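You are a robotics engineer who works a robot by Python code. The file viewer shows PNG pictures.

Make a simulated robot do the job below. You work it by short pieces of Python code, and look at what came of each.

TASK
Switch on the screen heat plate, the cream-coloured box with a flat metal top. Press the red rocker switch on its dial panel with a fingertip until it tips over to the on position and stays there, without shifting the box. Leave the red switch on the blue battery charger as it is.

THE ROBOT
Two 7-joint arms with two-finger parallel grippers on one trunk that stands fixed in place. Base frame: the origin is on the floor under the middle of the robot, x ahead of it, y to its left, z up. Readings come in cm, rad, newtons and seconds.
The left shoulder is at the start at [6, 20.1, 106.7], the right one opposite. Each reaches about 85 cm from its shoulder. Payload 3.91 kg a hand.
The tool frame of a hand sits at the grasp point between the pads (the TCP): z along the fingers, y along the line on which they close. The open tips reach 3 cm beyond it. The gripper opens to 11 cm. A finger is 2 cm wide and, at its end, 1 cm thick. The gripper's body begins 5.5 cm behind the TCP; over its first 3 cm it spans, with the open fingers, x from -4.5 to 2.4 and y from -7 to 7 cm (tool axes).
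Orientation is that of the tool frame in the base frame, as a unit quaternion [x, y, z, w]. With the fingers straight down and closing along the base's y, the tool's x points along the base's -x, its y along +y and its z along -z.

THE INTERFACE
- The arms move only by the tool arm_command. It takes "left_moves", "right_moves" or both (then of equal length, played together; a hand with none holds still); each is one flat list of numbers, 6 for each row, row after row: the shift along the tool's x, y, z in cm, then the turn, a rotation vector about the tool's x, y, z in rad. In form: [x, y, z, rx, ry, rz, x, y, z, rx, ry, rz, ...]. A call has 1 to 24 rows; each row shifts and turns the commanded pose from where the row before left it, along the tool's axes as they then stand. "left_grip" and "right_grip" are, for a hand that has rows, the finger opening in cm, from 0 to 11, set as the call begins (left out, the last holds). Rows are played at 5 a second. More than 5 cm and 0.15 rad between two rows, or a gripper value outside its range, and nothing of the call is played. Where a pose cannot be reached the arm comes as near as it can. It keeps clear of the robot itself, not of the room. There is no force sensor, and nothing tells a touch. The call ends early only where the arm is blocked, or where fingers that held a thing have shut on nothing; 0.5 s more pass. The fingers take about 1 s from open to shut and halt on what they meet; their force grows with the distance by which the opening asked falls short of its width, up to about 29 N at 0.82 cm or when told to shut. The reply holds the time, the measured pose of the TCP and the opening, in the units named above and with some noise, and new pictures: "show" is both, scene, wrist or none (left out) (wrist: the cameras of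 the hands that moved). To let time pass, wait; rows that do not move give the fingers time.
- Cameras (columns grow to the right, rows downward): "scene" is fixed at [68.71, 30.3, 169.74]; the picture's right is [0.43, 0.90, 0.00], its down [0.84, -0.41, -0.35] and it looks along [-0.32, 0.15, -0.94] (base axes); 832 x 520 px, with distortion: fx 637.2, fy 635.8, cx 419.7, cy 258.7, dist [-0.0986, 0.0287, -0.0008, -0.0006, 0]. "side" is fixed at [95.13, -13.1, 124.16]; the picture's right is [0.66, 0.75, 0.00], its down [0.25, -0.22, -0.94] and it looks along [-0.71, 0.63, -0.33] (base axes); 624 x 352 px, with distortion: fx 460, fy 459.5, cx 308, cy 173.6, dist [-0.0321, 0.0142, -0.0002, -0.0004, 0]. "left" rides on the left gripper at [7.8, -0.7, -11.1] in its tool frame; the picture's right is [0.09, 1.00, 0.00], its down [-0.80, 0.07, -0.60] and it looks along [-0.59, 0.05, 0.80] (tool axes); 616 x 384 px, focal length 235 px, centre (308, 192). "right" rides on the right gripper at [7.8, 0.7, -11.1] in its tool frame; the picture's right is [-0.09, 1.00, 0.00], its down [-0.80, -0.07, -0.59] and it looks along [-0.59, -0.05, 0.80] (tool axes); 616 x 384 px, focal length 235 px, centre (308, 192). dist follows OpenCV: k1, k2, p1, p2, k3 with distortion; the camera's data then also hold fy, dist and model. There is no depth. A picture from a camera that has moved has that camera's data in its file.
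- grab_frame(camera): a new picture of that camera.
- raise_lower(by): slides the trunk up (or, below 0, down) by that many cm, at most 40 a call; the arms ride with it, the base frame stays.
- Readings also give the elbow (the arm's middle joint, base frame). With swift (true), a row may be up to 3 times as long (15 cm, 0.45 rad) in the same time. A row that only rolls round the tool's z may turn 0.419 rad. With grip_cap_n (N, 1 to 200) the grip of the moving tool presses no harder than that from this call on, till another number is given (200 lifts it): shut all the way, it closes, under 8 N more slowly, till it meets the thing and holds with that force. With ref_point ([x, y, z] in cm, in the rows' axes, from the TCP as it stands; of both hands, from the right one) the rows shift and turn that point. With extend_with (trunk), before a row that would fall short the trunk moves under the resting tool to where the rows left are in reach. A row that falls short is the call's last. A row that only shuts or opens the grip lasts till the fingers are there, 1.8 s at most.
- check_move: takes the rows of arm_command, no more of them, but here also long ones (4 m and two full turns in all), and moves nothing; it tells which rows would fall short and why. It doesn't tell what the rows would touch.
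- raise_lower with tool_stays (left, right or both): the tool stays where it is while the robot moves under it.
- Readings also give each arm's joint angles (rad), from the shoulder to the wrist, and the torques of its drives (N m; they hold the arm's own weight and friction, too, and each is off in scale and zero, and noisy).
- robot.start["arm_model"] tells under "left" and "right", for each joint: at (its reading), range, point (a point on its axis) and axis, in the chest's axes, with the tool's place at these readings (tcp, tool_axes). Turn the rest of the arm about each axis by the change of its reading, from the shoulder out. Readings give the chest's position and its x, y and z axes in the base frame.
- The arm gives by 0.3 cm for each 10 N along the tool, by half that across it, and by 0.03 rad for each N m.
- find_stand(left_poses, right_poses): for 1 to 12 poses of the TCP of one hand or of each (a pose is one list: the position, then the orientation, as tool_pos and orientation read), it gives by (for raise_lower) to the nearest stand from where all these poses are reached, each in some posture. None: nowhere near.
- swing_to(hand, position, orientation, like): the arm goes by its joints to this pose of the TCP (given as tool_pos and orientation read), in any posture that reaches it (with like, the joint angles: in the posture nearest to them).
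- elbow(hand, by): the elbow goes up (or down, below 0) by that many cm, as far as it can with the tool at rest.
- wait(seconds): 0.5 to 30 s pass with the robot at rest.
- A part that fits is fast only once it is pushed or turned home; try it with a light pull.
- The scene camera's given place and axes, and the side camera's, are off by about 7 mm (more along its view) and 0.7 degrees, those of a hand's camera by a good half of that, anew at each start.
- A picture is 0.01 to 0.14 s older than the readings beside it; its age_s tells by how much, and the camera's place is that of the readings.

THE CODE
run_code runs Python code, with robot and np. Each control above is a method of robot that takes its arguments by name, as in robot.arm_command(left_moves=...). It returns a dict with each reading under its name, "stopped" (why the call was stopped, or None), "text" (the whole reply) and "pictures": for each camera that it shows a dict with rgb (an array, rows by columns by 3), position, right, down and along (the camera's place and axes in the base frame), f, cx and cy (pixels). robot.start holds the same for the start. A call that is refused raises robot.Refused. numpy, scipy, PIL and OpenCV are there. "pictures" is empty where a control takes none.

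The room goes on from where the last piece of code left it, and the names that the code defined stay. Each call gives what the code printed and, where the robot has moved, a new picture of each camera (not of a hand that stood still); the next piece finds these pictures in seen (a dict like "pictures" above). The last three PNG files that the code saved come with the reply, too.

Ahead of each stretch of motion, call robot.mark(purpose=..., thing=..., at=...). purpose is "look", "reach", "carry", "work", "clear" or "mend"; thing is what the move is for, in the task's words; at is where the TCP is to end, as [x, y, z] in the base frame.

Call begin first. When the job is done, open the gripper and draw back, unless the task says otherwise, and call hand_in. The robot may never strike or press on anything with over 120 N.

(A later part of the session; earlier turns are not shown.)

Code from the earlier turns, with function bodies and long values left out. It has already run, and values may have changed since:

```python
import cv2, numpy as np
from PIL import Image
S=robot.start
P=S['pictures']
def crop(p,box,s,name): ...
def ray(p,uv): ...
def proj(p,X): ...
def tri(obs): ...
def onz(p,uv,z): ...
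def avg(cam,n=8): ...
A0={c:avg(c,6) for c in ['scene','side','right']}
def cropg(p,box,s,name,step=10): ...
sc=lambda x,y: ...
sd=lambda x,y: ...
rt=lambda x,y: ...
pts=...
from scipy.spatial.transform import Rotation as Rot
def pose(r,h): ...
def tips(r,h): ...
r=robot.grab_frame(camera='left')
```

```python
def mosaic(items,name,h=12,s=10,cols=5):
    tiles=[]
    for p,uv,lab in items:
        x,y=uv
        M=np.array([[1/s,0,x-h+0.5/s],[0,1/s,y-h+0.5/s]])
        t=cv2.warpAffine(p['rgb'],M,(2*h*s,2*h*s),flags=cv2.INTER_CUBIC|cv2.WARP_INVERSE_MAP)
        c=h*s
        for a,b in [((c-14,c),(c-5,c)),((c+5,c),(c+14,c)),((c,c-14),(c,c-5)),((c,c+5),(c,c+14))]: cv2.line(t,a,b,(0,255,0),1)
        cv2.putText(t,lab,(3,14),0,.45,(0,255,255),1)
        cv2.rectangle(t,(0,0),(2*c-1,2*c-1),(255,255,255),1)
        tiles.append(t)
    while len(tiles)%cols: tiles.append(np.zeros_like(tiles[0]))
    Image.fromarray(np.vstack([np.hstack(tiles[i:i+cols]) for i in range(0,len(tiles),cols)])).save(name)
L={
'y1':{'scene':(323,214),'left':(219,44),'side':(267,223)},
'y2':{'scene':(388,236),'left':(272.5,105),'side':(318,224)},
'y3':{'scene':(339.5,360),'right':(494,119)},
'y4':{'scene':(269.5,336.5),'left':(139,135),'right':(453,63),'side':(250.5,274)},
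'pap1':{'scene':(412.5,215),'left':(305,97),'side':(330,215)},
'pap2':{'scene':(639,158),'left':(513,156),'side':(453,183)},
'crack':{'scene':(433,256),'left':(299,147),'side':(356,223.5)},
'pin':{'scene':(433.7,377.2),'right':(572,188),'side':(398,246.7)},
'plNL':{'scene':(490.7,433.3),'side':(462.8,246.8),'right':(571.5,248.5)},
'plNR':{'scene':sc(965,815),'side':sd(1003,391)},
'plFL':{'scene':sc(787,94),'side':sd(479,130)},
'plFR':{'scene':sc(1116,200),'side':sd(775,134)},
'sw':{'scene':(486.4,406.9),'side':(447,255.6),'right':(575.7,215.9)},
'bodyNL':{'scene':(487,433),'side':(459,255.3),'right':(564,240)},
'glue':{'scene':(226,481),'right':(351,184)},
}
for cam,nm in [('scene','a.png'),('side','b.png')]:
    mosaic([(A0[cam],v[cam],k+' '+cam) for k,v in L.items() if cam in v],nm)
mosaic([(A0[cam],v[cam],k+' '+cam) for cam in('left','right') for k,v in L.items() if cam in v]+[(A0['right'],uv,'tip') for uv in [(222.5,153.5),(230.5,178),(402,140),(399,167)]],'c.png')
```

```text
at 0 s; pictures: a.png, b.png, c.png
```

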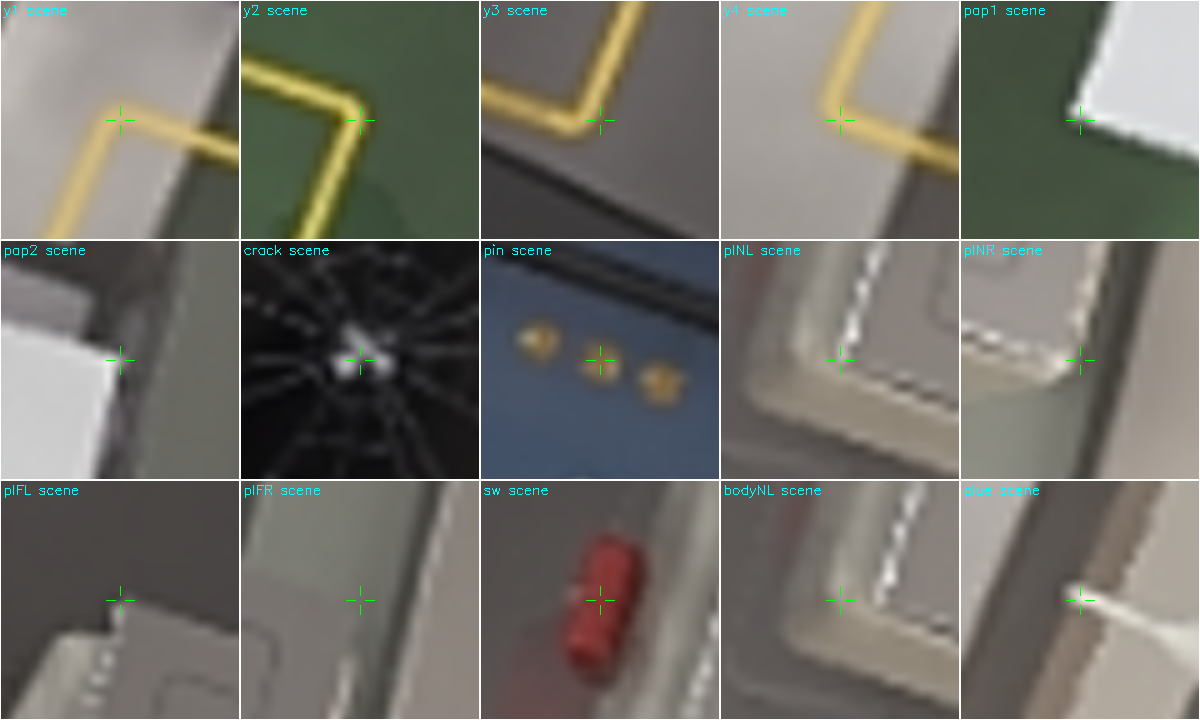

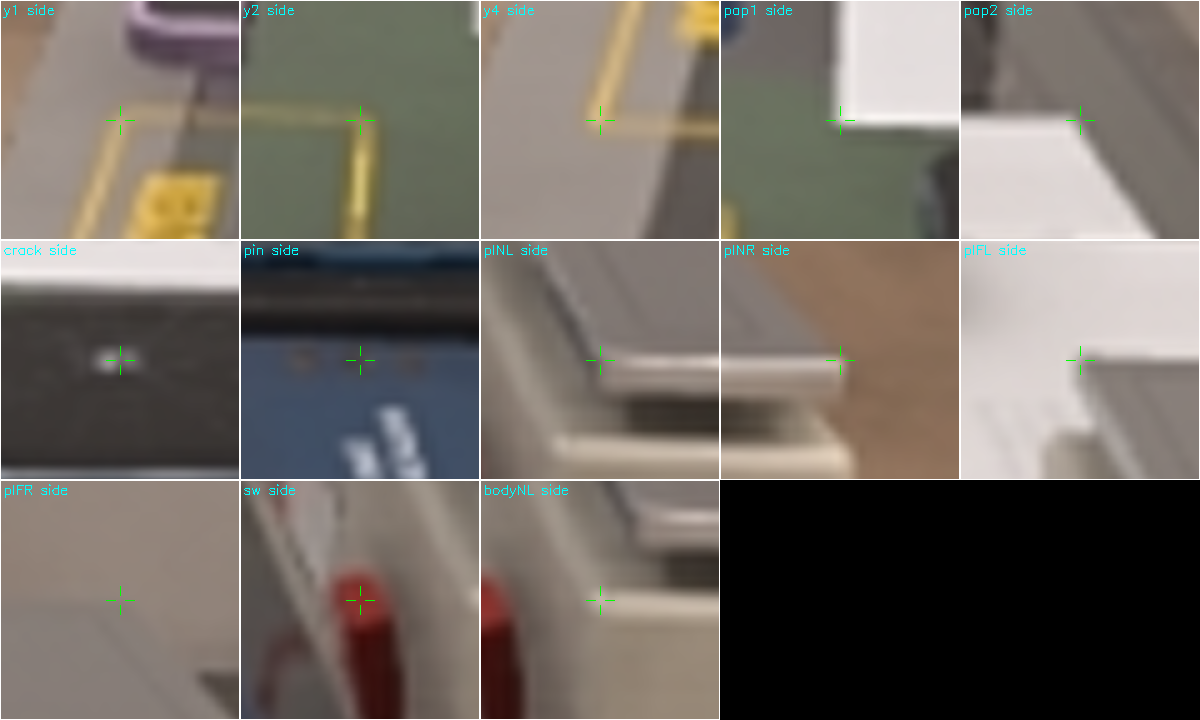

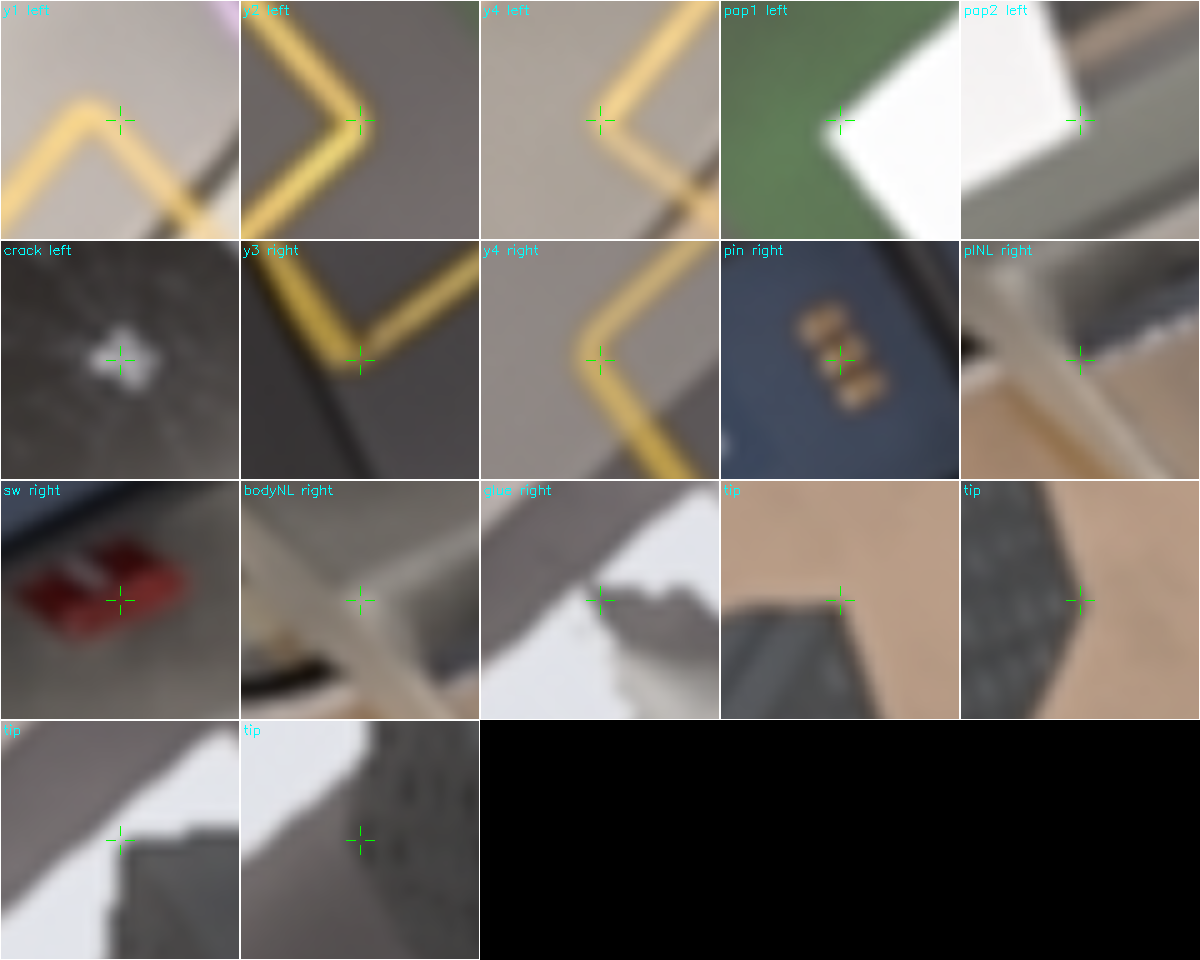

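```python
from scipy.optimize import least_squares
L={
'y1':{'scene':(321.8,213.2),'left':(215.8,42.9),'side':(267.3,222.3)},
'y2':{'scene':(387.8,234.9),'left':(272.8,105.4),'side':(318.4,223.9)},
'y3':{'scene':(337.4,360.9),'right':(492.5,119.9)},
'y4':{'scene':(268.3,335.7),'left':(138.8,135.3),'right':(451.3,62.4),'side':(250,274.5)},
'pap1':{'scene':(411.4,214.8),'left':(303,98.3),'side':(329.6,215.5)},
'pap2':{'scene':(639,157.7),'left':(514,157),'side':(452.3,182.6)},
'crack':{'scene':(433.1,255.6),'left':(299.2,146.9),'side':(355.6,223.6)},
'pin':{'scene':(433.7,377.4),'right':(572,187.7),'side':(397.7,246.9)},
'plNL':{'scene':(490.5,434),'side':(462.8,246.8),'right':(571.2,248.8)},
'plNR':{'scene':(580,464.5),'side':(540.4,247.7)},
'plFL':{'scene':sc(787,94),'side':(434.9,195.5)},
'plFR':{'scene':(618.6,310),'side':(492.6,197.6)},
'sw':{'scene':(486.4,406.9),'side':(447,255.6),'right':(576.3,216.2)},
'bodyNL':{'scene':(487,433),'side':(459,255.3),'right':(564,240)},
'glue':{'scene':(224.6,480.3),'right':(349.6,182.7)},
}
# tip observations: (view, handpose id, sx, sy, uv)
T=[('left','L0',1,-1,(220,139)),('left','L0',-1,-1,(224,166)),('left','L0',1,1,(398,153.6)),('left','L0',-1,1,(389.4,178.5)),
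('right','R0',1,-1,(222.6,153.8)),('right','R0',-1,-1,(231,178.5)),('right','R0',1,1,(401.8,139.9)),('right','R0',-1,1,(397.3,167)),
('side','R0',-1,-1,(100.7,224.5)),('side','R0',-1,1,(189.8,199.5)),('side','R0',1,1,(182.7,195.5)),
('side','L0',-1,-1,(308,113.7)),('side','L0',-1,1,(350,106.3)),
('scene','R0',-1,1,(157,363.7)),('scene','L0',-1,1,(457.5,111.7)),('scene','L0',-1,-1,(368,147))]
views={'scene':(P['scene'],'scene',None),'side':(P['side'],'side',None),'left':(P['left'],'left','L0'),'right':(P['right'],'right','R0')}
hp={'L0':pose(S,'left'),'R0':pose(S,'right')}
def camR(p): return np.stack([p['right'],p['down'],p['along']],1)
mount={}
for h,k,pos in(('left','L0',[7.8,-.7,-11.1]),('right','R0',[7.8,.7,-11.1])):
    p,R=hp[k];mount[h]=(np.array(pos),Rot.from_matrix(R.T@camR(P[h])).as_matrix())
    print(h,R.T@(P[h]['position']-p))
def BA(L,T,views,hp,flat=('y1','y2','y3','y4','pap1','pap2'),verbose=True):
    cams=['scene','side','left','right'];hk=list(hp);lk=list(L)
    X0=[tri([(views[v][0],uv) for v,uv in L[k].items()])[0] for k in lk]
    x0=np.concatenate([np.zeros(24+6*len(hk)+3),np.ravel(X0)])
    def unpack(x):
        dc=dict(zip(cams,x[:24].reshape(4,6)));n=24+6*len(hk)
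        dh=dict(zip(hk,x[24:n].reshape(-1,6)));g=x[n:n+3]
        X=dict(zip(lk,x[n+3:].reshape(-1,3)))
        H={k:(hp[k][0]+dh[k][:3],Rot.from_rotvec(dh[k][3:]).as_matrix()@hp[k][1]) for k in hk}
        V={}
        for v,(p,c,h) in views.items():
            q=dict(p);dR=Rot.from_rotvec(dc[c][3:]).as_matrix()
            if h is None:
                R0=Rot.from_matrix(camR(p)).as_matrix();pos=p['position']+R0@dc[c][:3];R=R0@dR
            else:
                mp,mR=mount[c];pos=H[h][0]+H[h][1]@(mp+mR@dc[c][:3]);R=H[h][1]@mR@dR
            q['position']=pos;q['right'],q['down'],q['along']=R.T;V[v]=q
        return dc,dh,g,X,H,V
    def res(x,pr=False):
        dc,dh,g,X,H,V=unpack(x);r=[]
        for c in cams:
            s=np.array([.5,.5,.8,.009,.009,.009])*(1 if c in('scene','side') else .55);r+=list(dc[c]/s)
        for k in hk: r+=list(dh[k]/np.array([.1,.1,.1,.003,.003,.003]))
        r+=list(g/np.array([.05,.2,.15]))
        for k in lk:
            for v,uv in L[k].items():
                e=proj(V[v],X[k])[0]-uv;r+=list(e/.5)
                if pr and np.abs(e).max()>.8: print(' res',k,v,e.round(1))
        for v,h,sx,sy,uv in T:
            Xt=H[h][0]+H[h][1]@np.array([sx*(1+g[0]),sy*(5.5+g[1]),3+g[2]])
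            e=proj(V[v],Xt)[0]-uv;r+=list(e/.5)
            if pr and np.abs(e).max()>.8: print(' res tip',v,h,sx,sy,e.round(1))
        z=np.array([X[k][2] for k in flat]);r+=list((z-z.mean())/.08)
        return np.array(r)
    s=least_squares(res,x0,loss='soft_l1',f_scale=2,x_scale='jac')
    out=unpack(s.x)
    if verbose:
        res(s.x,True);print('cost',s.cost,'g',out[2].round(2))
        C=np.linalg.inv(s.jac.T@s.jac);sg=np.sqrt(np.diag(C))[-3*len(lk):].reshape(-1,3)
        for c in cams: print(c,out[0][c].round(3))
        for k in hk: print(k,out[1][k].round(3))
        for k,e in zip(lk,sg): print(k,out[3][k].round(2),'uw',(out[3][k]@U).round(2),(out[3][k]@W).round(2),e.round(2))
    return out
U=np.array([1,1,0])/2**.5;W=np.array([-1,1,0])/2**.5;Z=np.array([0,0,1.])
dc,dh,g,X,H,V=BA(L,T,views,hp)
for k,(a,b) in pts.items():
    Y,e=tri([(V['scene'],a),(V['side'],b)]);print(k,Y.round(2),round(Y@U,2),round(Y@W,2),e)
cropg(A0['scene'],(360,340,500,480),8,'a.png')
cropg(A0['side'],(355,230,465,320),10,'b.png')
```

```text
left [  7.6420432   -0.7820432  -11.01319591]
right [  7.8112088    0.67560121 -11.26439879]
 res plFR side [1.7 0. ]
 res glue right [-2.8  0.6]
cost 31.806414276269557 g [-0.04  0.13 -0.11]
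scene [-0.073 -0.078  0.288 -0.001  0.019 -0.007]
side [ 0.274  0.286 -0.705  0.005  0.002  0.002]
left [-0.175  0.08   0.526  0.003  0.004  0.001]
right [-0.187 -0.033  0.542 -0.004 -0.003 -0.004]
L0 [-0.001  0.012 -0.047  0.001  0.001  0.   ]
R0 [-0.01  -0.01   0.058 -0.001 -0.001 -0.001]
y1 [28.46 35.76 85.11] uw 45.41 5.16 [0.12 0.11 0.2 ]
y2 [35.6  42.97 85.06] uw 55.56 5.21 [0.12 0.12 0.2 ]
y3 [49.35 29.2  85.08] uw 55.54 -14.25 [0.12 0.11 0.2 ]
y4 [42.13 22.05 85.09] uw 45.38 -14.2 [0.11 0.1  0.19]
pap1 [34.21 47.36 85.08] uw 57.67 9.3 [0.12 0.13 0.2 ]
pap2 [40.38 83.32 85.1 ] uw 87.47 30.36 [0.17 0.28 0.2 ]
crack [41.49 47.3  85.8 ] uw 62.78 4.11 [0.12 0.13 0.21]
pin [57.54 39.32 89.95] uw 68.49 -12.89 [0.12 0.11 0.19]
plNL [66.85 42.09 92.61] uw 77.04 -17.51 [0.14 0.13 0.2 ]
plNR [74.61 49.89 92.78] uw 88.04 -17.48 [0.16 0.16 0.23]
plFL [52.72 56.22 92.6 ] uw 77.04 2.47 [0.13 0.16 0.22]
plFR [60.34 64.08 92.33] uw 87.98 2.65 [0.16 0.2  0.24]
sw [63.6  43.72 89.31] uw 75.89 -14.05 [0.13 0.13 0.2 ]
bodyNL [66.51 42.   91.21] uw 76.73 -17.33 [0.14 0.13 0.2 ]
glue [57.39 10.38 85.73] uw 47.92 -33.24 [0.14 0.15 0.27]
plate NL [66.75 42.26 92.59] 77.08 -17.32 [0.04, 0.04]
plate NR [74.52 50.06 92.68] 88.1 -17.29 [0.03, 0.03]
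plate FL [52.76 56.24 92.61] 77.08 2.46 [0.07, 0.07]
plate FR [60.38 64.02 92.62] 87.97 2.58 [0.0, 0.0]
sw [63.67 43.75 89.39] 75.95 -14.08 [0.02, 0.02]
chsw [59.35 29.66 88.84] 62.93 -20.99 [0.03, 0.03]
ch NL [61.2  28.59 89.6 ] 63.49 -23.06 [0.14, 0.14]
ch NR [68.21 35.52 89.94] 73.34 -23.12 [0.01, 0.01]
ch FL [52.63 37.31 89.8 ] 63.6 -10.83 [0.0, 0.0]
ch FR [59.5  44.27 89.92] 73.38 -10.76 [0.04, 0.04]
body NL [66.48 41.77 91.3 ] 76.55 -17.47 [0.05, 0.05]
at 0 s; pictures: a.png, b.png
```

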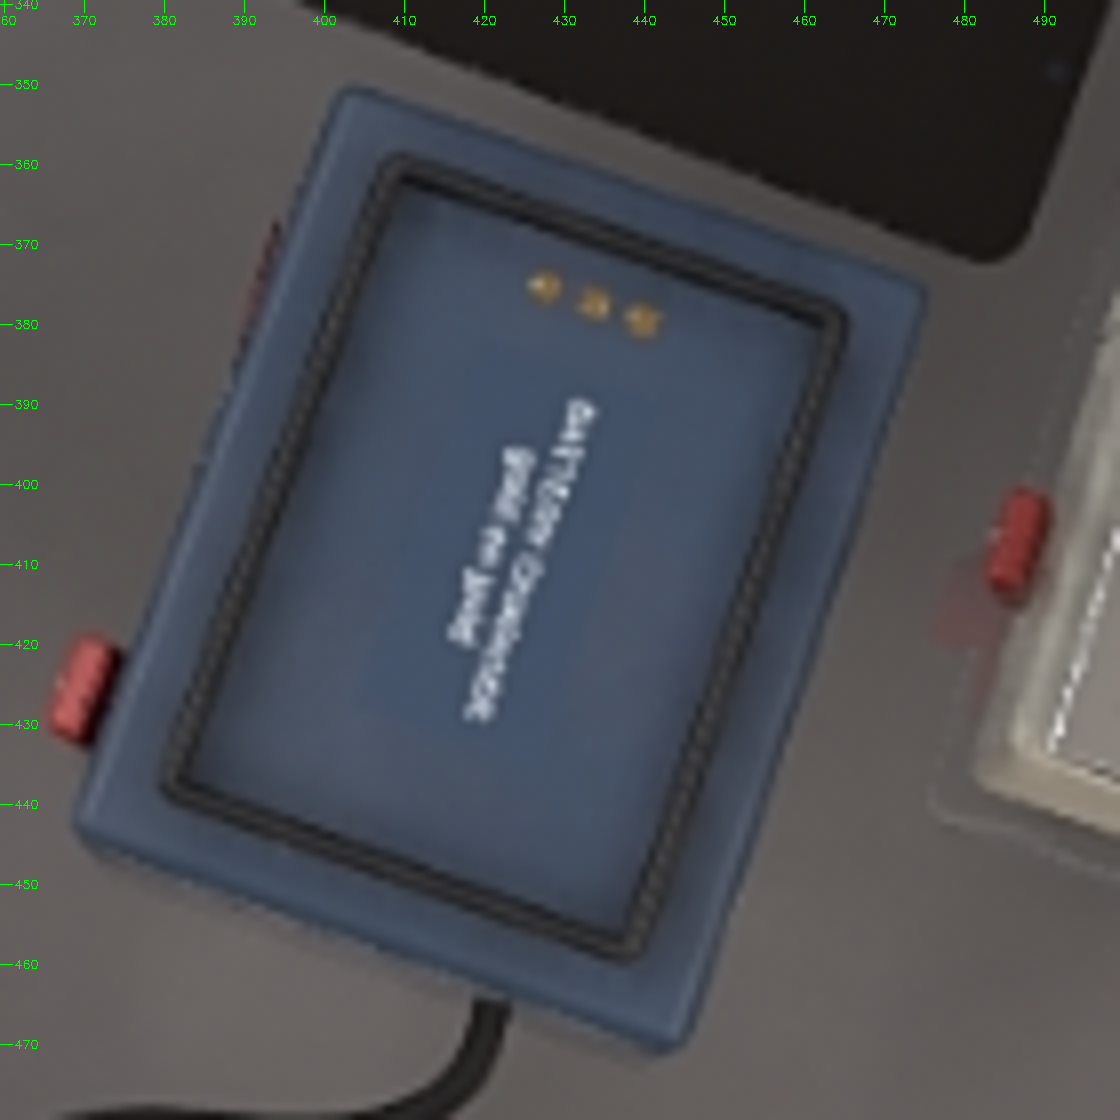

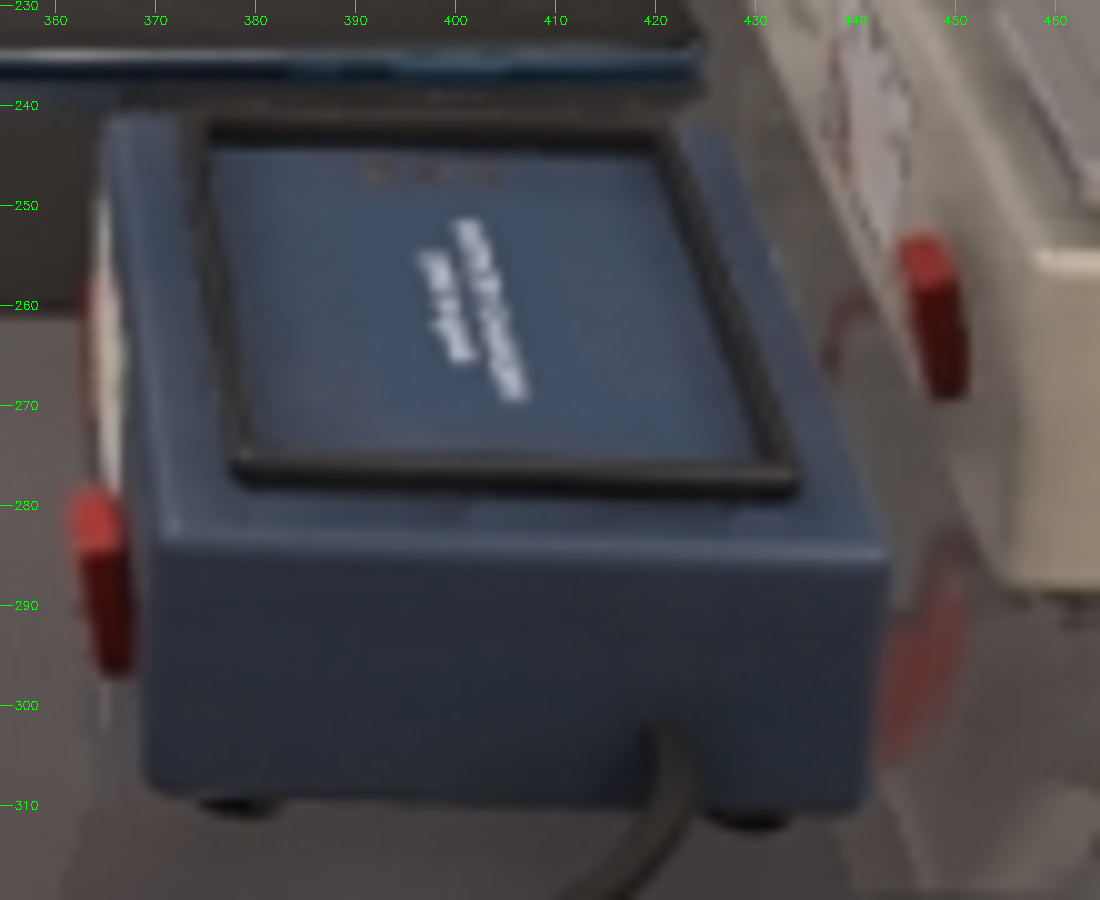

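```python
def onw(p,uv,w):
    o,v=ray(p,uv);Y=o+v*(w-o@W)/(v@W);return np.array([Y@U,Y[2]])
for n,uv in [('top outer',(445.4,258.4)),('top inner',(450.2,257.2)),('bot outer',(447.6,269.6)),('bot inner',(451.3,269))]:
    print(n,onw(V['side'],uv,-14.8).round(2))
def uwz(u,w,z): return u*U+w*W+z*Z
def toU(p): return np.array([p@U,p@W,p[2]]).round(2)
al=np.radians(25)
Rg=np.stack([W,np.cos(al)*U+np.sin(al)*Z,np.sin(al)*U-np.cos(al)*Z],1)
EDGE=np.array([0,-5.6,2.9])
pre=uwz(75.35,-14.05,88.9)-Rg@EDGE
hov=pre-3.5*Rg[:,2]
cmd=[H['L0'][0].copy(),Rot.from_quat([0,1,0,0]).as_matrix()]
def rows_for(poses,start):
    p,R=start;out=[]
    for q,Q in poses:
        out+=list(R.T@(q-p))+list(Rot.from_matrix(R.T@Q).as_rotvec());p,R=q,Q
    return [float(v) for v in out]
N=16
p0,R0=cmd
c1=p0+(hov-p0)*np.array([.45,.45,.1]);c2=hov-6*Rg[:,2]
rv=Rot.from_matrix(R0.T@Rg).as_rotvec()
path=[]
for i in range(1,N+1):
    t=i/N;s=t*t*(3-2*t)*.7+.3*t
    q=(1-s)**3*p0+3*s*(1-s)**2*c1+3*s*s*(1-s)*c2+s**3*hov
    tt=min(1,t/.9);sr=tt*tt*(3-2*tt)
    path.append((q,R0@Rot.from_rotvec(rv*sr).as_matrix()))
rows=rows_for(path,cmd)
rr=np.array(rows).reshape(-1,6)
print(np.linalg.norm(rr[:,:3],axis=1).round(2),np.linalg.norm(rr[:,3:],axis=1).round(3))
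for q,Q in path: print(toU(q+Q@[0,-6.6,3]),toU(q+Q@[0,5.5,3]))
print(pre,hov)
print(robot.check_move(left_moves=rows+rows_for([(pre,Rg),(pre+.8*U,Rg)],(hov,Rg)))['text'])
```

```text
top outer [75.52 89.21]
top inner [76.21 89.43]
bot outer [76.04 87.28]
bot inner [76.59 87.4 ]
[1.18 1.83 2.39 2.86 3.21 3.43 3.49 3.4  3.17 2.83 2.41 1.95 1.52 1.13
 0.79 0.49] [0.012 0.035 0.053 0.068 0.08  0.088 0.092 0.093 0.09  0.083 0.073 0.06
 0.042 0.022 0.002 0.   ]
[ 52.83   5.44 106.48] [ 61.47  13.91 106.54]
[ 53.89   4.2  106.16] [ 62.78  12.4  106.43]
[ 55.26   2.6  105.67] [ 64.51  10.38 106.24]
[ 56.87   0.73 104.97] [ 66.54   7.93 105.94]
[ 58.68  -1.35 104.08] [ 68.78   5.15 105.51]
[ 60.61  -3.54 102.98] [ 71.1    2.16 104.94]
[ 62.6   -5.71 101.73] [ 73.41  -0.9  104.23]
[ 64.56  -7.76 100.35] [ 75.61  -3.88 103.4 ]
[66.43 -9.58 98.9 ] [ 77.61  -6.62 102.47]
[ 68.13 -11.1   97.44] [ 79.34  -9.01 101.48]
[ 69.61 -12.28  96.03] [ 80.79 -10.95 100.48]
[ 70.83 -13.09  94.73] [ 81.93 -12.4   99.5 ]
[ 71.76 -13.6   93.59] [ 82.78 -13.35  98.58]
[ 72.4  -13.88  92.67] [ 83.37 -13.86  97.77]
[ 72.79 -14.02  91.99] [ 83.76 -14.02  97.11]
[ 73.01 -14.05  91.56] [ 83.97 -14.05  96.67]
[65.93751689 46.06781633 93.89495485] [64.89159005 45.0218895  97.0670321 ]
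every row is in reach
at 0 s; pictures: scene, side
```

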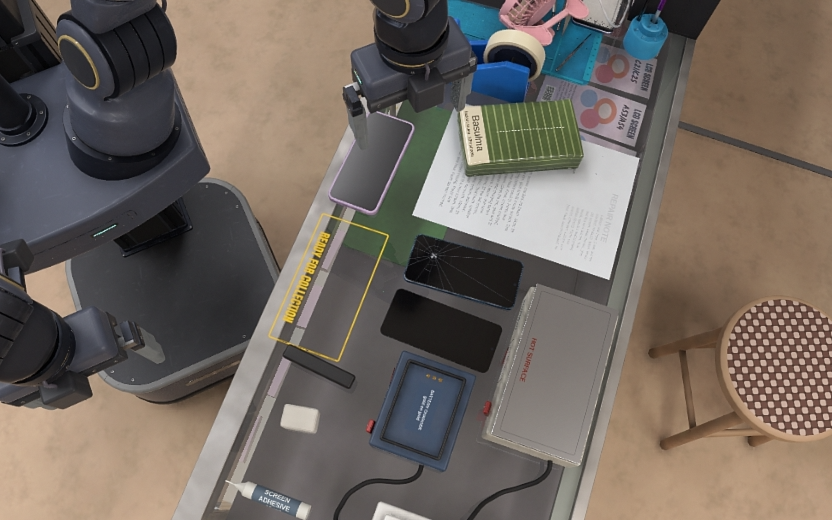

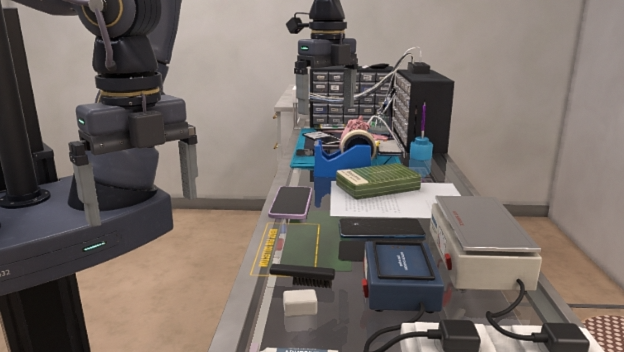

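```python
robot.mark(purpose='reach',thing='red rocker switch on the screen heat plate',at=[round(float(v),1) for v in pre])
r1=robot.arm_command(left_moves=rows,show='both')
cmd=[hov.copy(),Rg.copy()]
print(r1['text'])
p,R=pose(r1,'left');print('err',toU(p-hov),Rot.from_matrix(Rg.T@R).as_rotvec().round(4),'edge',toU(p+R@EDGE))
A1={c:avg(c,5) for c in ['scene','side','left','right']}
cropg(A1['side'],(400,170,540,300),8,'a.png')
cropg(A1['left'],(150,60,450,260),4,'b.png',20)
cropg(A1['right'],(516,170,616,270),10,'c.png')
for k,Y in tips(r1,'left').items(): print(k,proj(V['side'],Y)[0].round(1),proj(V['right'],Y)[0].round(1),proj(V['scene'],Y)[0].round(1))
```

```text
time_s: 4.4
left_tool_pos: [64.8, 44.79, 97.27]
left_orientation: [0.374, 0.902, 0.199, 0.083]
left_opening: 11.0
left_joint angles: [0.255, 0.803, -0.016, 1.042, -0.675, 0.888, -0.778]
left_joint torques: [-6.45, -18.69, 1.93, -5.77, -0.33, -0.18, 0.02]
left_elbow: [29.55, 33.83, 126.86]
right_tool_pos: [44.16, 5.91, 104.58]
right_orientation: [-0.001, 1.0, -0.001, -0.001]
right_opening: 10.97
right_joint angles: [-0.768, 0.733, -0.138, 1.408, -0.195, 1.229, 0.74]
right_joint torques: [-2.47, -13.36, 0.85, -6.52, 0.0, -0.04, 0.04]
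right_elbow: [22.27, -13.85, 135.67]
left joints allow a turn about the tool's z of: [2.269, -4.538]
trunk travel left (down, up): [-51.1, 7.9]
chest position: [0.24, 0.12, 106.7]
chest axes: [[1.0, 0.0, -0.0022], [0.0, 1.0, -0.0011], [0.0022, 0.0011, 1.0]]
err [-0.23 -0.1   0.2 ] [ 0.0017 -0.0012  0.0005] edge [ 73.63 -14.15  92.28]
(-1, -1, 0) [436.1 241.3] [580.9 227.9] [470.  406.5]
(-1, -1, 1) [429.7 243.7] [576.  222.6] [462.5 404.5]
(-1, 1, 0) [508.5 214.2] [635.7 285.8] [558.1 430.2]
(-1, 1, 1) [515.3 211.7] [640.6 291.1] [566.7 432.5]
(1, -1, 0) [433.4 235.3] [598.7 219.8] [475.1 390.8]
(1, -1, 1) [427.2 237.6] [593.6 214.3] [467.6 388.9]
(1, 1, 0) [503.8 208.7] [655.  279.4] [562.8 413.2]
(1, 1, 1) [510.3 206.3] [660.1 284.8] [571.3 415.4]
at 4 s; pictures: scene, left, side, a.png, b.png, c.png
```

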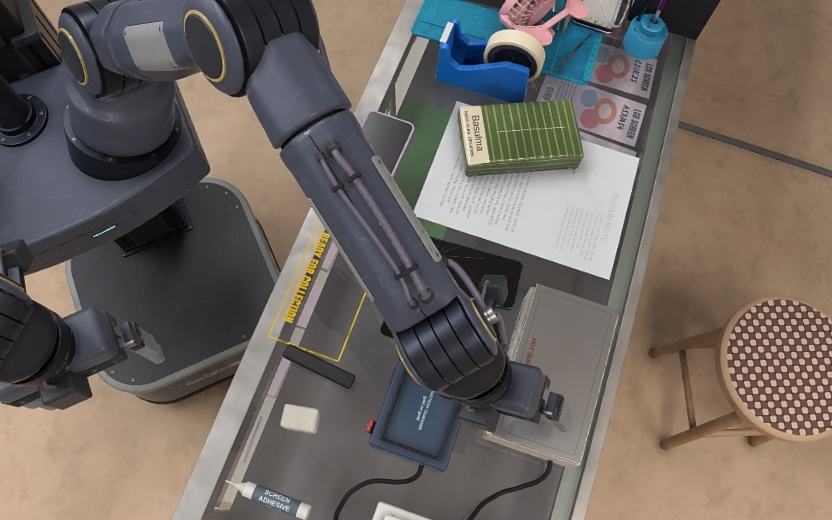

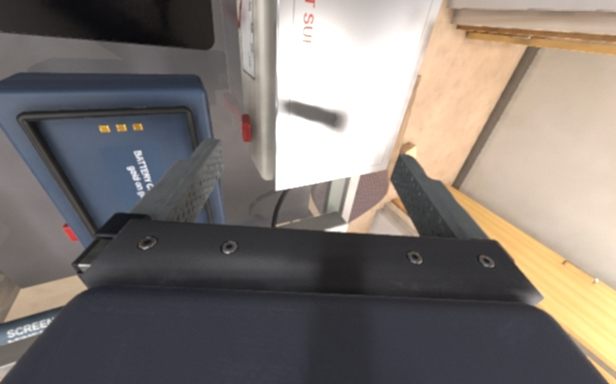

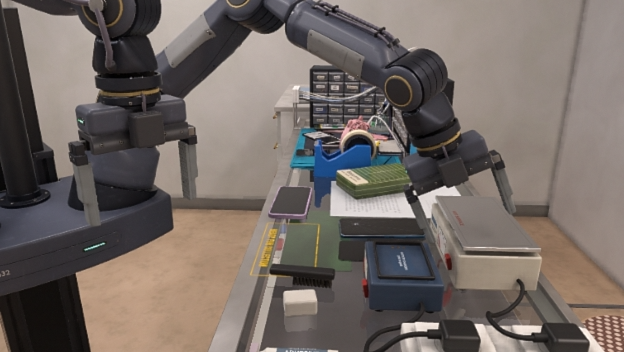

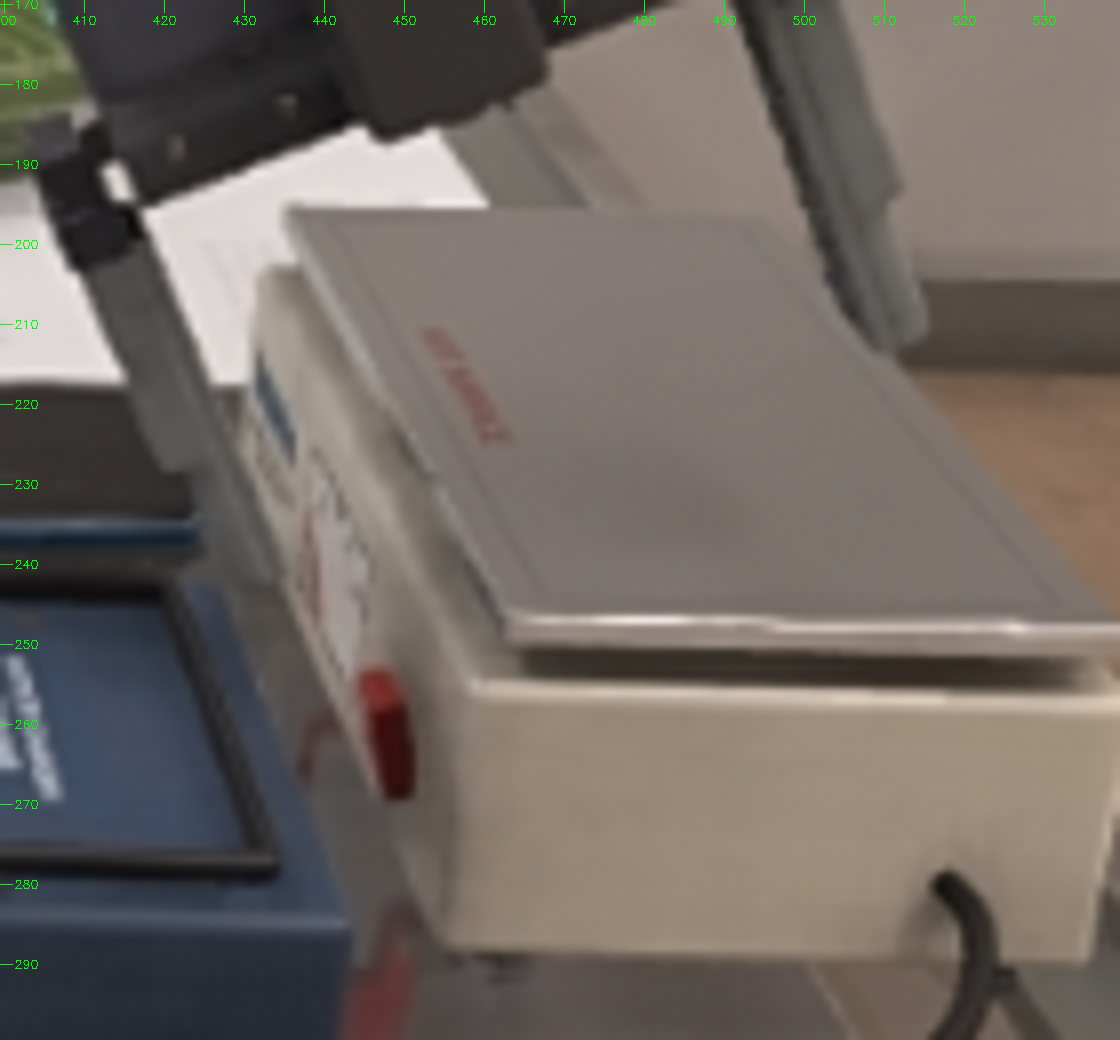

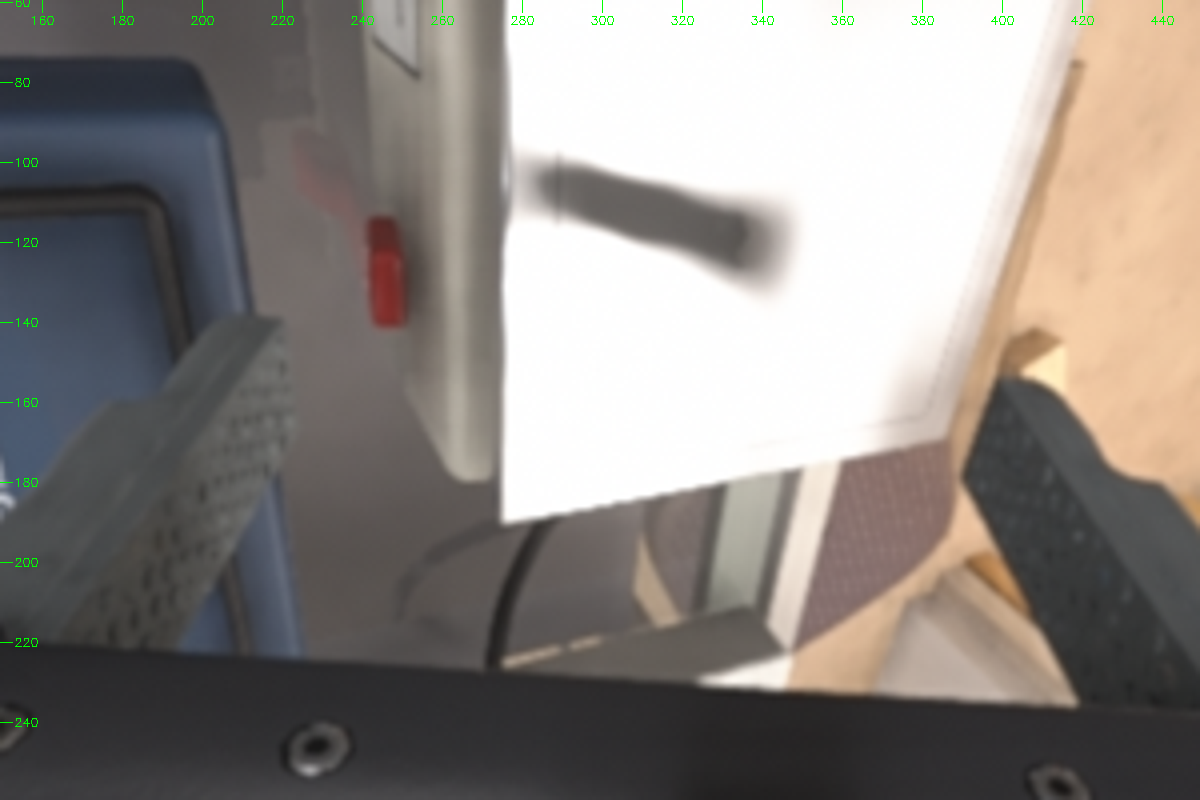

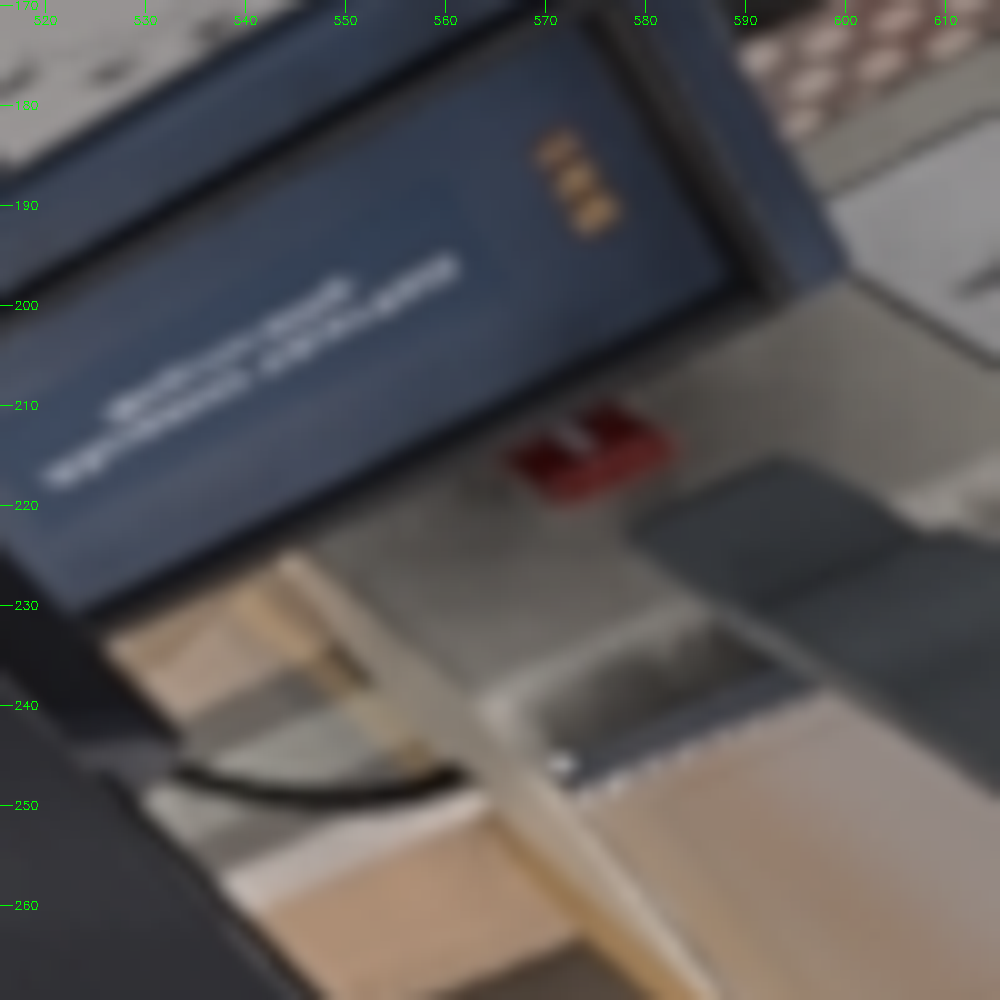

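```python
mosaic([(A1['left'],uv,k) for k,uv in [('pin',(121,127.5)),('plNL',(274.6,190.4)),('plNR',(386.3,169.2)),('sw',(246,131)),('tip',(220,138.7)),('tip',(223.5,166))]]+[(A1['side'],uv,k) for k,uv in[('tip',(435.3,241)),('tip',(509.5,213.7))]]+[(A1['right'],(576.3,216),'sw')],'a.png')
hp['L1']=pose(r1,'left');views['left1']=(A1['left'],'left','L1')
L['pin']['left1']=(121,127.5);L['plNL']['left1']=(274.6,190.4);L['plNR']['left1']=(386.3,169.2);L['sw']['left1']=(246,131)
L.pop('glue',None)
T1=T+[('side','L1',-1,-1,(435.3,241)),('side','L1',-1,1,(509.5,213.7))]
dc,dh,g,X,H,V=BA(L,T1,views,hp)
EDGE=np.array([0,-5.5-g[1],3+g[2]])
e1=H['L1'][0]+H['L1'][1]@EDGE
print('edge',toU(e1),'sw',toU(X['sw']))
for n,uv in [('top outer',(445.4,258.4)),('top inner',(450.2,257.2)),('bot outer',(447.6,269.6)),('bot inner',(451.3,269))]:
    print(n,onw(V['side'],uv,X['sw']@W-.8).round(2))
for uv in [(241.7,122),(242.7,141),(250.5,141),(249.8,122)]: print('sw corner',toU(onz(V['left1'],uv,X['sw'][2]+(.09 if uv[0]>246 else -.09))))
for uv in [(207,100),(212,136),(225,222)]: print('charger edge',toU(onz(V['left1'],uv,89.75)))
```

```text
res plFR side [1.7 0. ]
cost 20.34317643606065 g [-0.04  0.11 -0.1 ]
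scene [ 0.06  -0.256  0.275 -0.003  0.016 -0.007]
side [ 0.303  0.287 -0.669  0.005  0.001  0.002]
left [-0.163  0.062  0.592  0.002  0.004  0.   ]
right [-0.203 -0.045  0.628 -0.003 -0.002 -0.004]
L0 [ 0.004 -0.023 -0.018  0.     0.001  0.   ]
R0 [-0.021 -0.006  0.052 -0.    -0.001 -0.001]
L1 [ 0.008  0.022 -0.025 -0.     0.     0.   ]
y1 [28.49 35.7  85.15] uw 45.39 5.1 [0.11 0.1  0.19]
y2 [35.63 42.9  85.11] uw 55.53 5.14 [0.1  0.1  0.19]
y3 [49.35 29.16 85.14] uw 55.51 -14.28 [0.09 0.09 0.18]
y4 [42.14 22.02 85.15] uw 45.37 -14.23 [0.09 0.09 0.18]
pap1 [34.24 47.28 85.12] uw 57.64 9.22 [0.11 0.11 0.19]
pap2 [40.41 83.14 85.15] uw 87.36 30.22 [0.14 0.23 0.19]
crack [41.51 47.22 85.84] uw 62.74 4.04 [0.1  0.11 0.19]
pin [57.54 39.28 89.99] uw 68.46 -12.91 [0.08 0.08 0.16]
plNL [66.87 42.04 92.68] uw 77.01 -17.55 [0.09 0.08 0.16]
plNR [74.59 49.85 92.81] uw 87.99 -17.5 [0.11 0.1  0.17]
plFL [52.72 56.16 92.64] uw 76.99 2.43 [0.11 0.13 0.2 ]
plFR [60.33 64.01 92.37] uw 87.92 2.6 [0.12 0.16 0.2 ]
sw [63.58 43.7  89.33] uw 75.86 -14.06 [0.09 0.09 0.16]
bodyNL [66.5  41.97 91.24] uw 76.7 -17.35 [0.1  0.1  0.17]
edge [ 73.64 -14.14  92.25] sw [ 75.86 -14.06  89.33]
top outer [75.47 89.27]
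top inner [76.17 89.49]
bot outer [75.99 87.34]
bot inner [76.54 87.46]
sw corner [ 75.61 -13.37  89.24]
sw corner [ 75.57 -14.88  89.24]
sw corner [ 76.14 -14.86  89.42]
sw corner [ 76.17 -13.34  89.42]
charger edge [ 73.42 -11.57  89.75]
charger edge [ 73.38 -14.03  89.75]
charger edge [ 73.31 -22.37  89.75]
at 4 s; pictures: a.png
```

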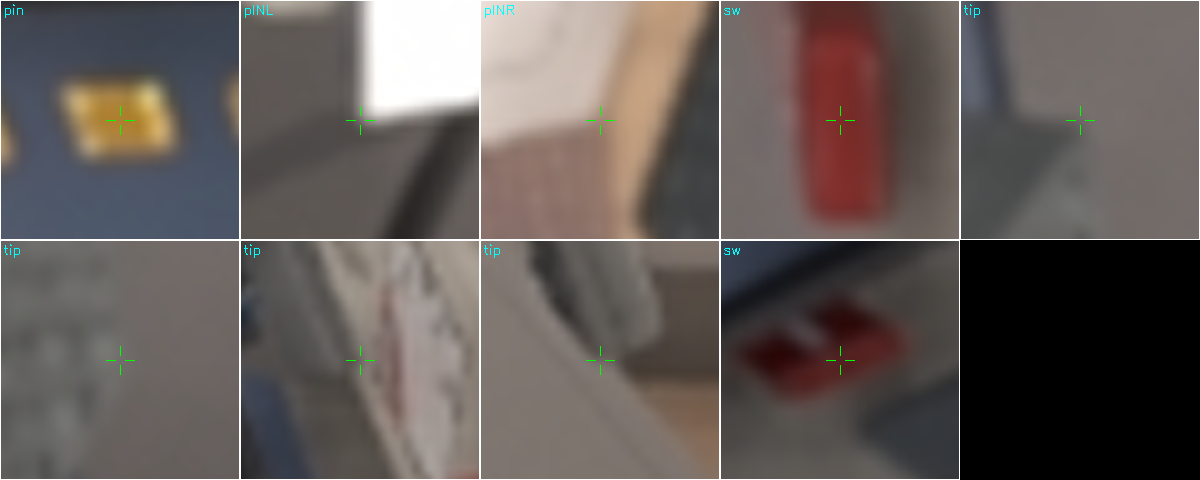

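```python
tgt=uwz(75.3,-14.08,88.87)
d=tgt-e1;print(toU(d),(Rg.T@d).round(2))
fr=[.15,.4,.65,.87,1]
path=[(cmd[0]+d*f,Rg) for f in fr]
r2=robot.arm_command(left_moves=rows_for(path,cmd))
cmd=[path[-1][0].copy(),Rg]
print(r2['text'])
p,R=pose(r2,'left');print('edge',toU(p+R@EDGE),Rot.from_matrix(Rg.T@R).as_rotvec().round(4))
A2={c:avg(c,5) for c in ['side','left','right']}
cropg(A2['side'],(410,200,540,300),8,'a.png')
cropg(A2['left'],(170,100,290,210),8,'b.png',10)
cropg(A2['right'],(536,180,616,260),10,'c.png')
```

```text
[ 1.66  0.06 -3.38] [0.06 0.07 3.76]
time_s: 5.7
left_tool_pos: [66.0, 46.01, 93.81]
left_orientation: [0.374, 0.902, 0.198, 0.082]
left_opening: 11.0
left_joint angles: [0.29, 0.888, -0.016, 0.974, -0.67, 0.853, -0.798]
left_joint torques: [-6.43, -20.15, 1.7, -5.42, -0.42, -0.35, 0.1]
left_elbow: [31.17, 34.42, 123.72]
right_tool_pos: [44.17, 5.91, 104.57]
right_orientation: [-0.001, 1.0, -0.001, -0.001]
right_opening: 10.97
right_joint angles: [-0.768, 0.731, -0.138, 1.408, -0.195, 1.229, 0.74]
right_joint torques: [-2.39, -13.62, 0.83, -6.58, 0.02, -0.04, 0.05]
right_elbow: [22.27, -13.85, 135.67]
left joints allow a turn about the tool's z of: [2.269, -4.363]
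trunk travel left (down, up): [-51.1, 7.9]
chest position: [0.26, 0.13, 106.7]
chest axes: [[1.0, 0.0, -0.0024], [0.0, 1.0, -0.0012], [0.0024, 0.0012, 1.0]]
edge [ 75.32 -14.13  88.82] [ 0.0042 -0.0001  0.0007]
at 6 s; pictures: scene, left, side, a.png, b.png, c.png
```

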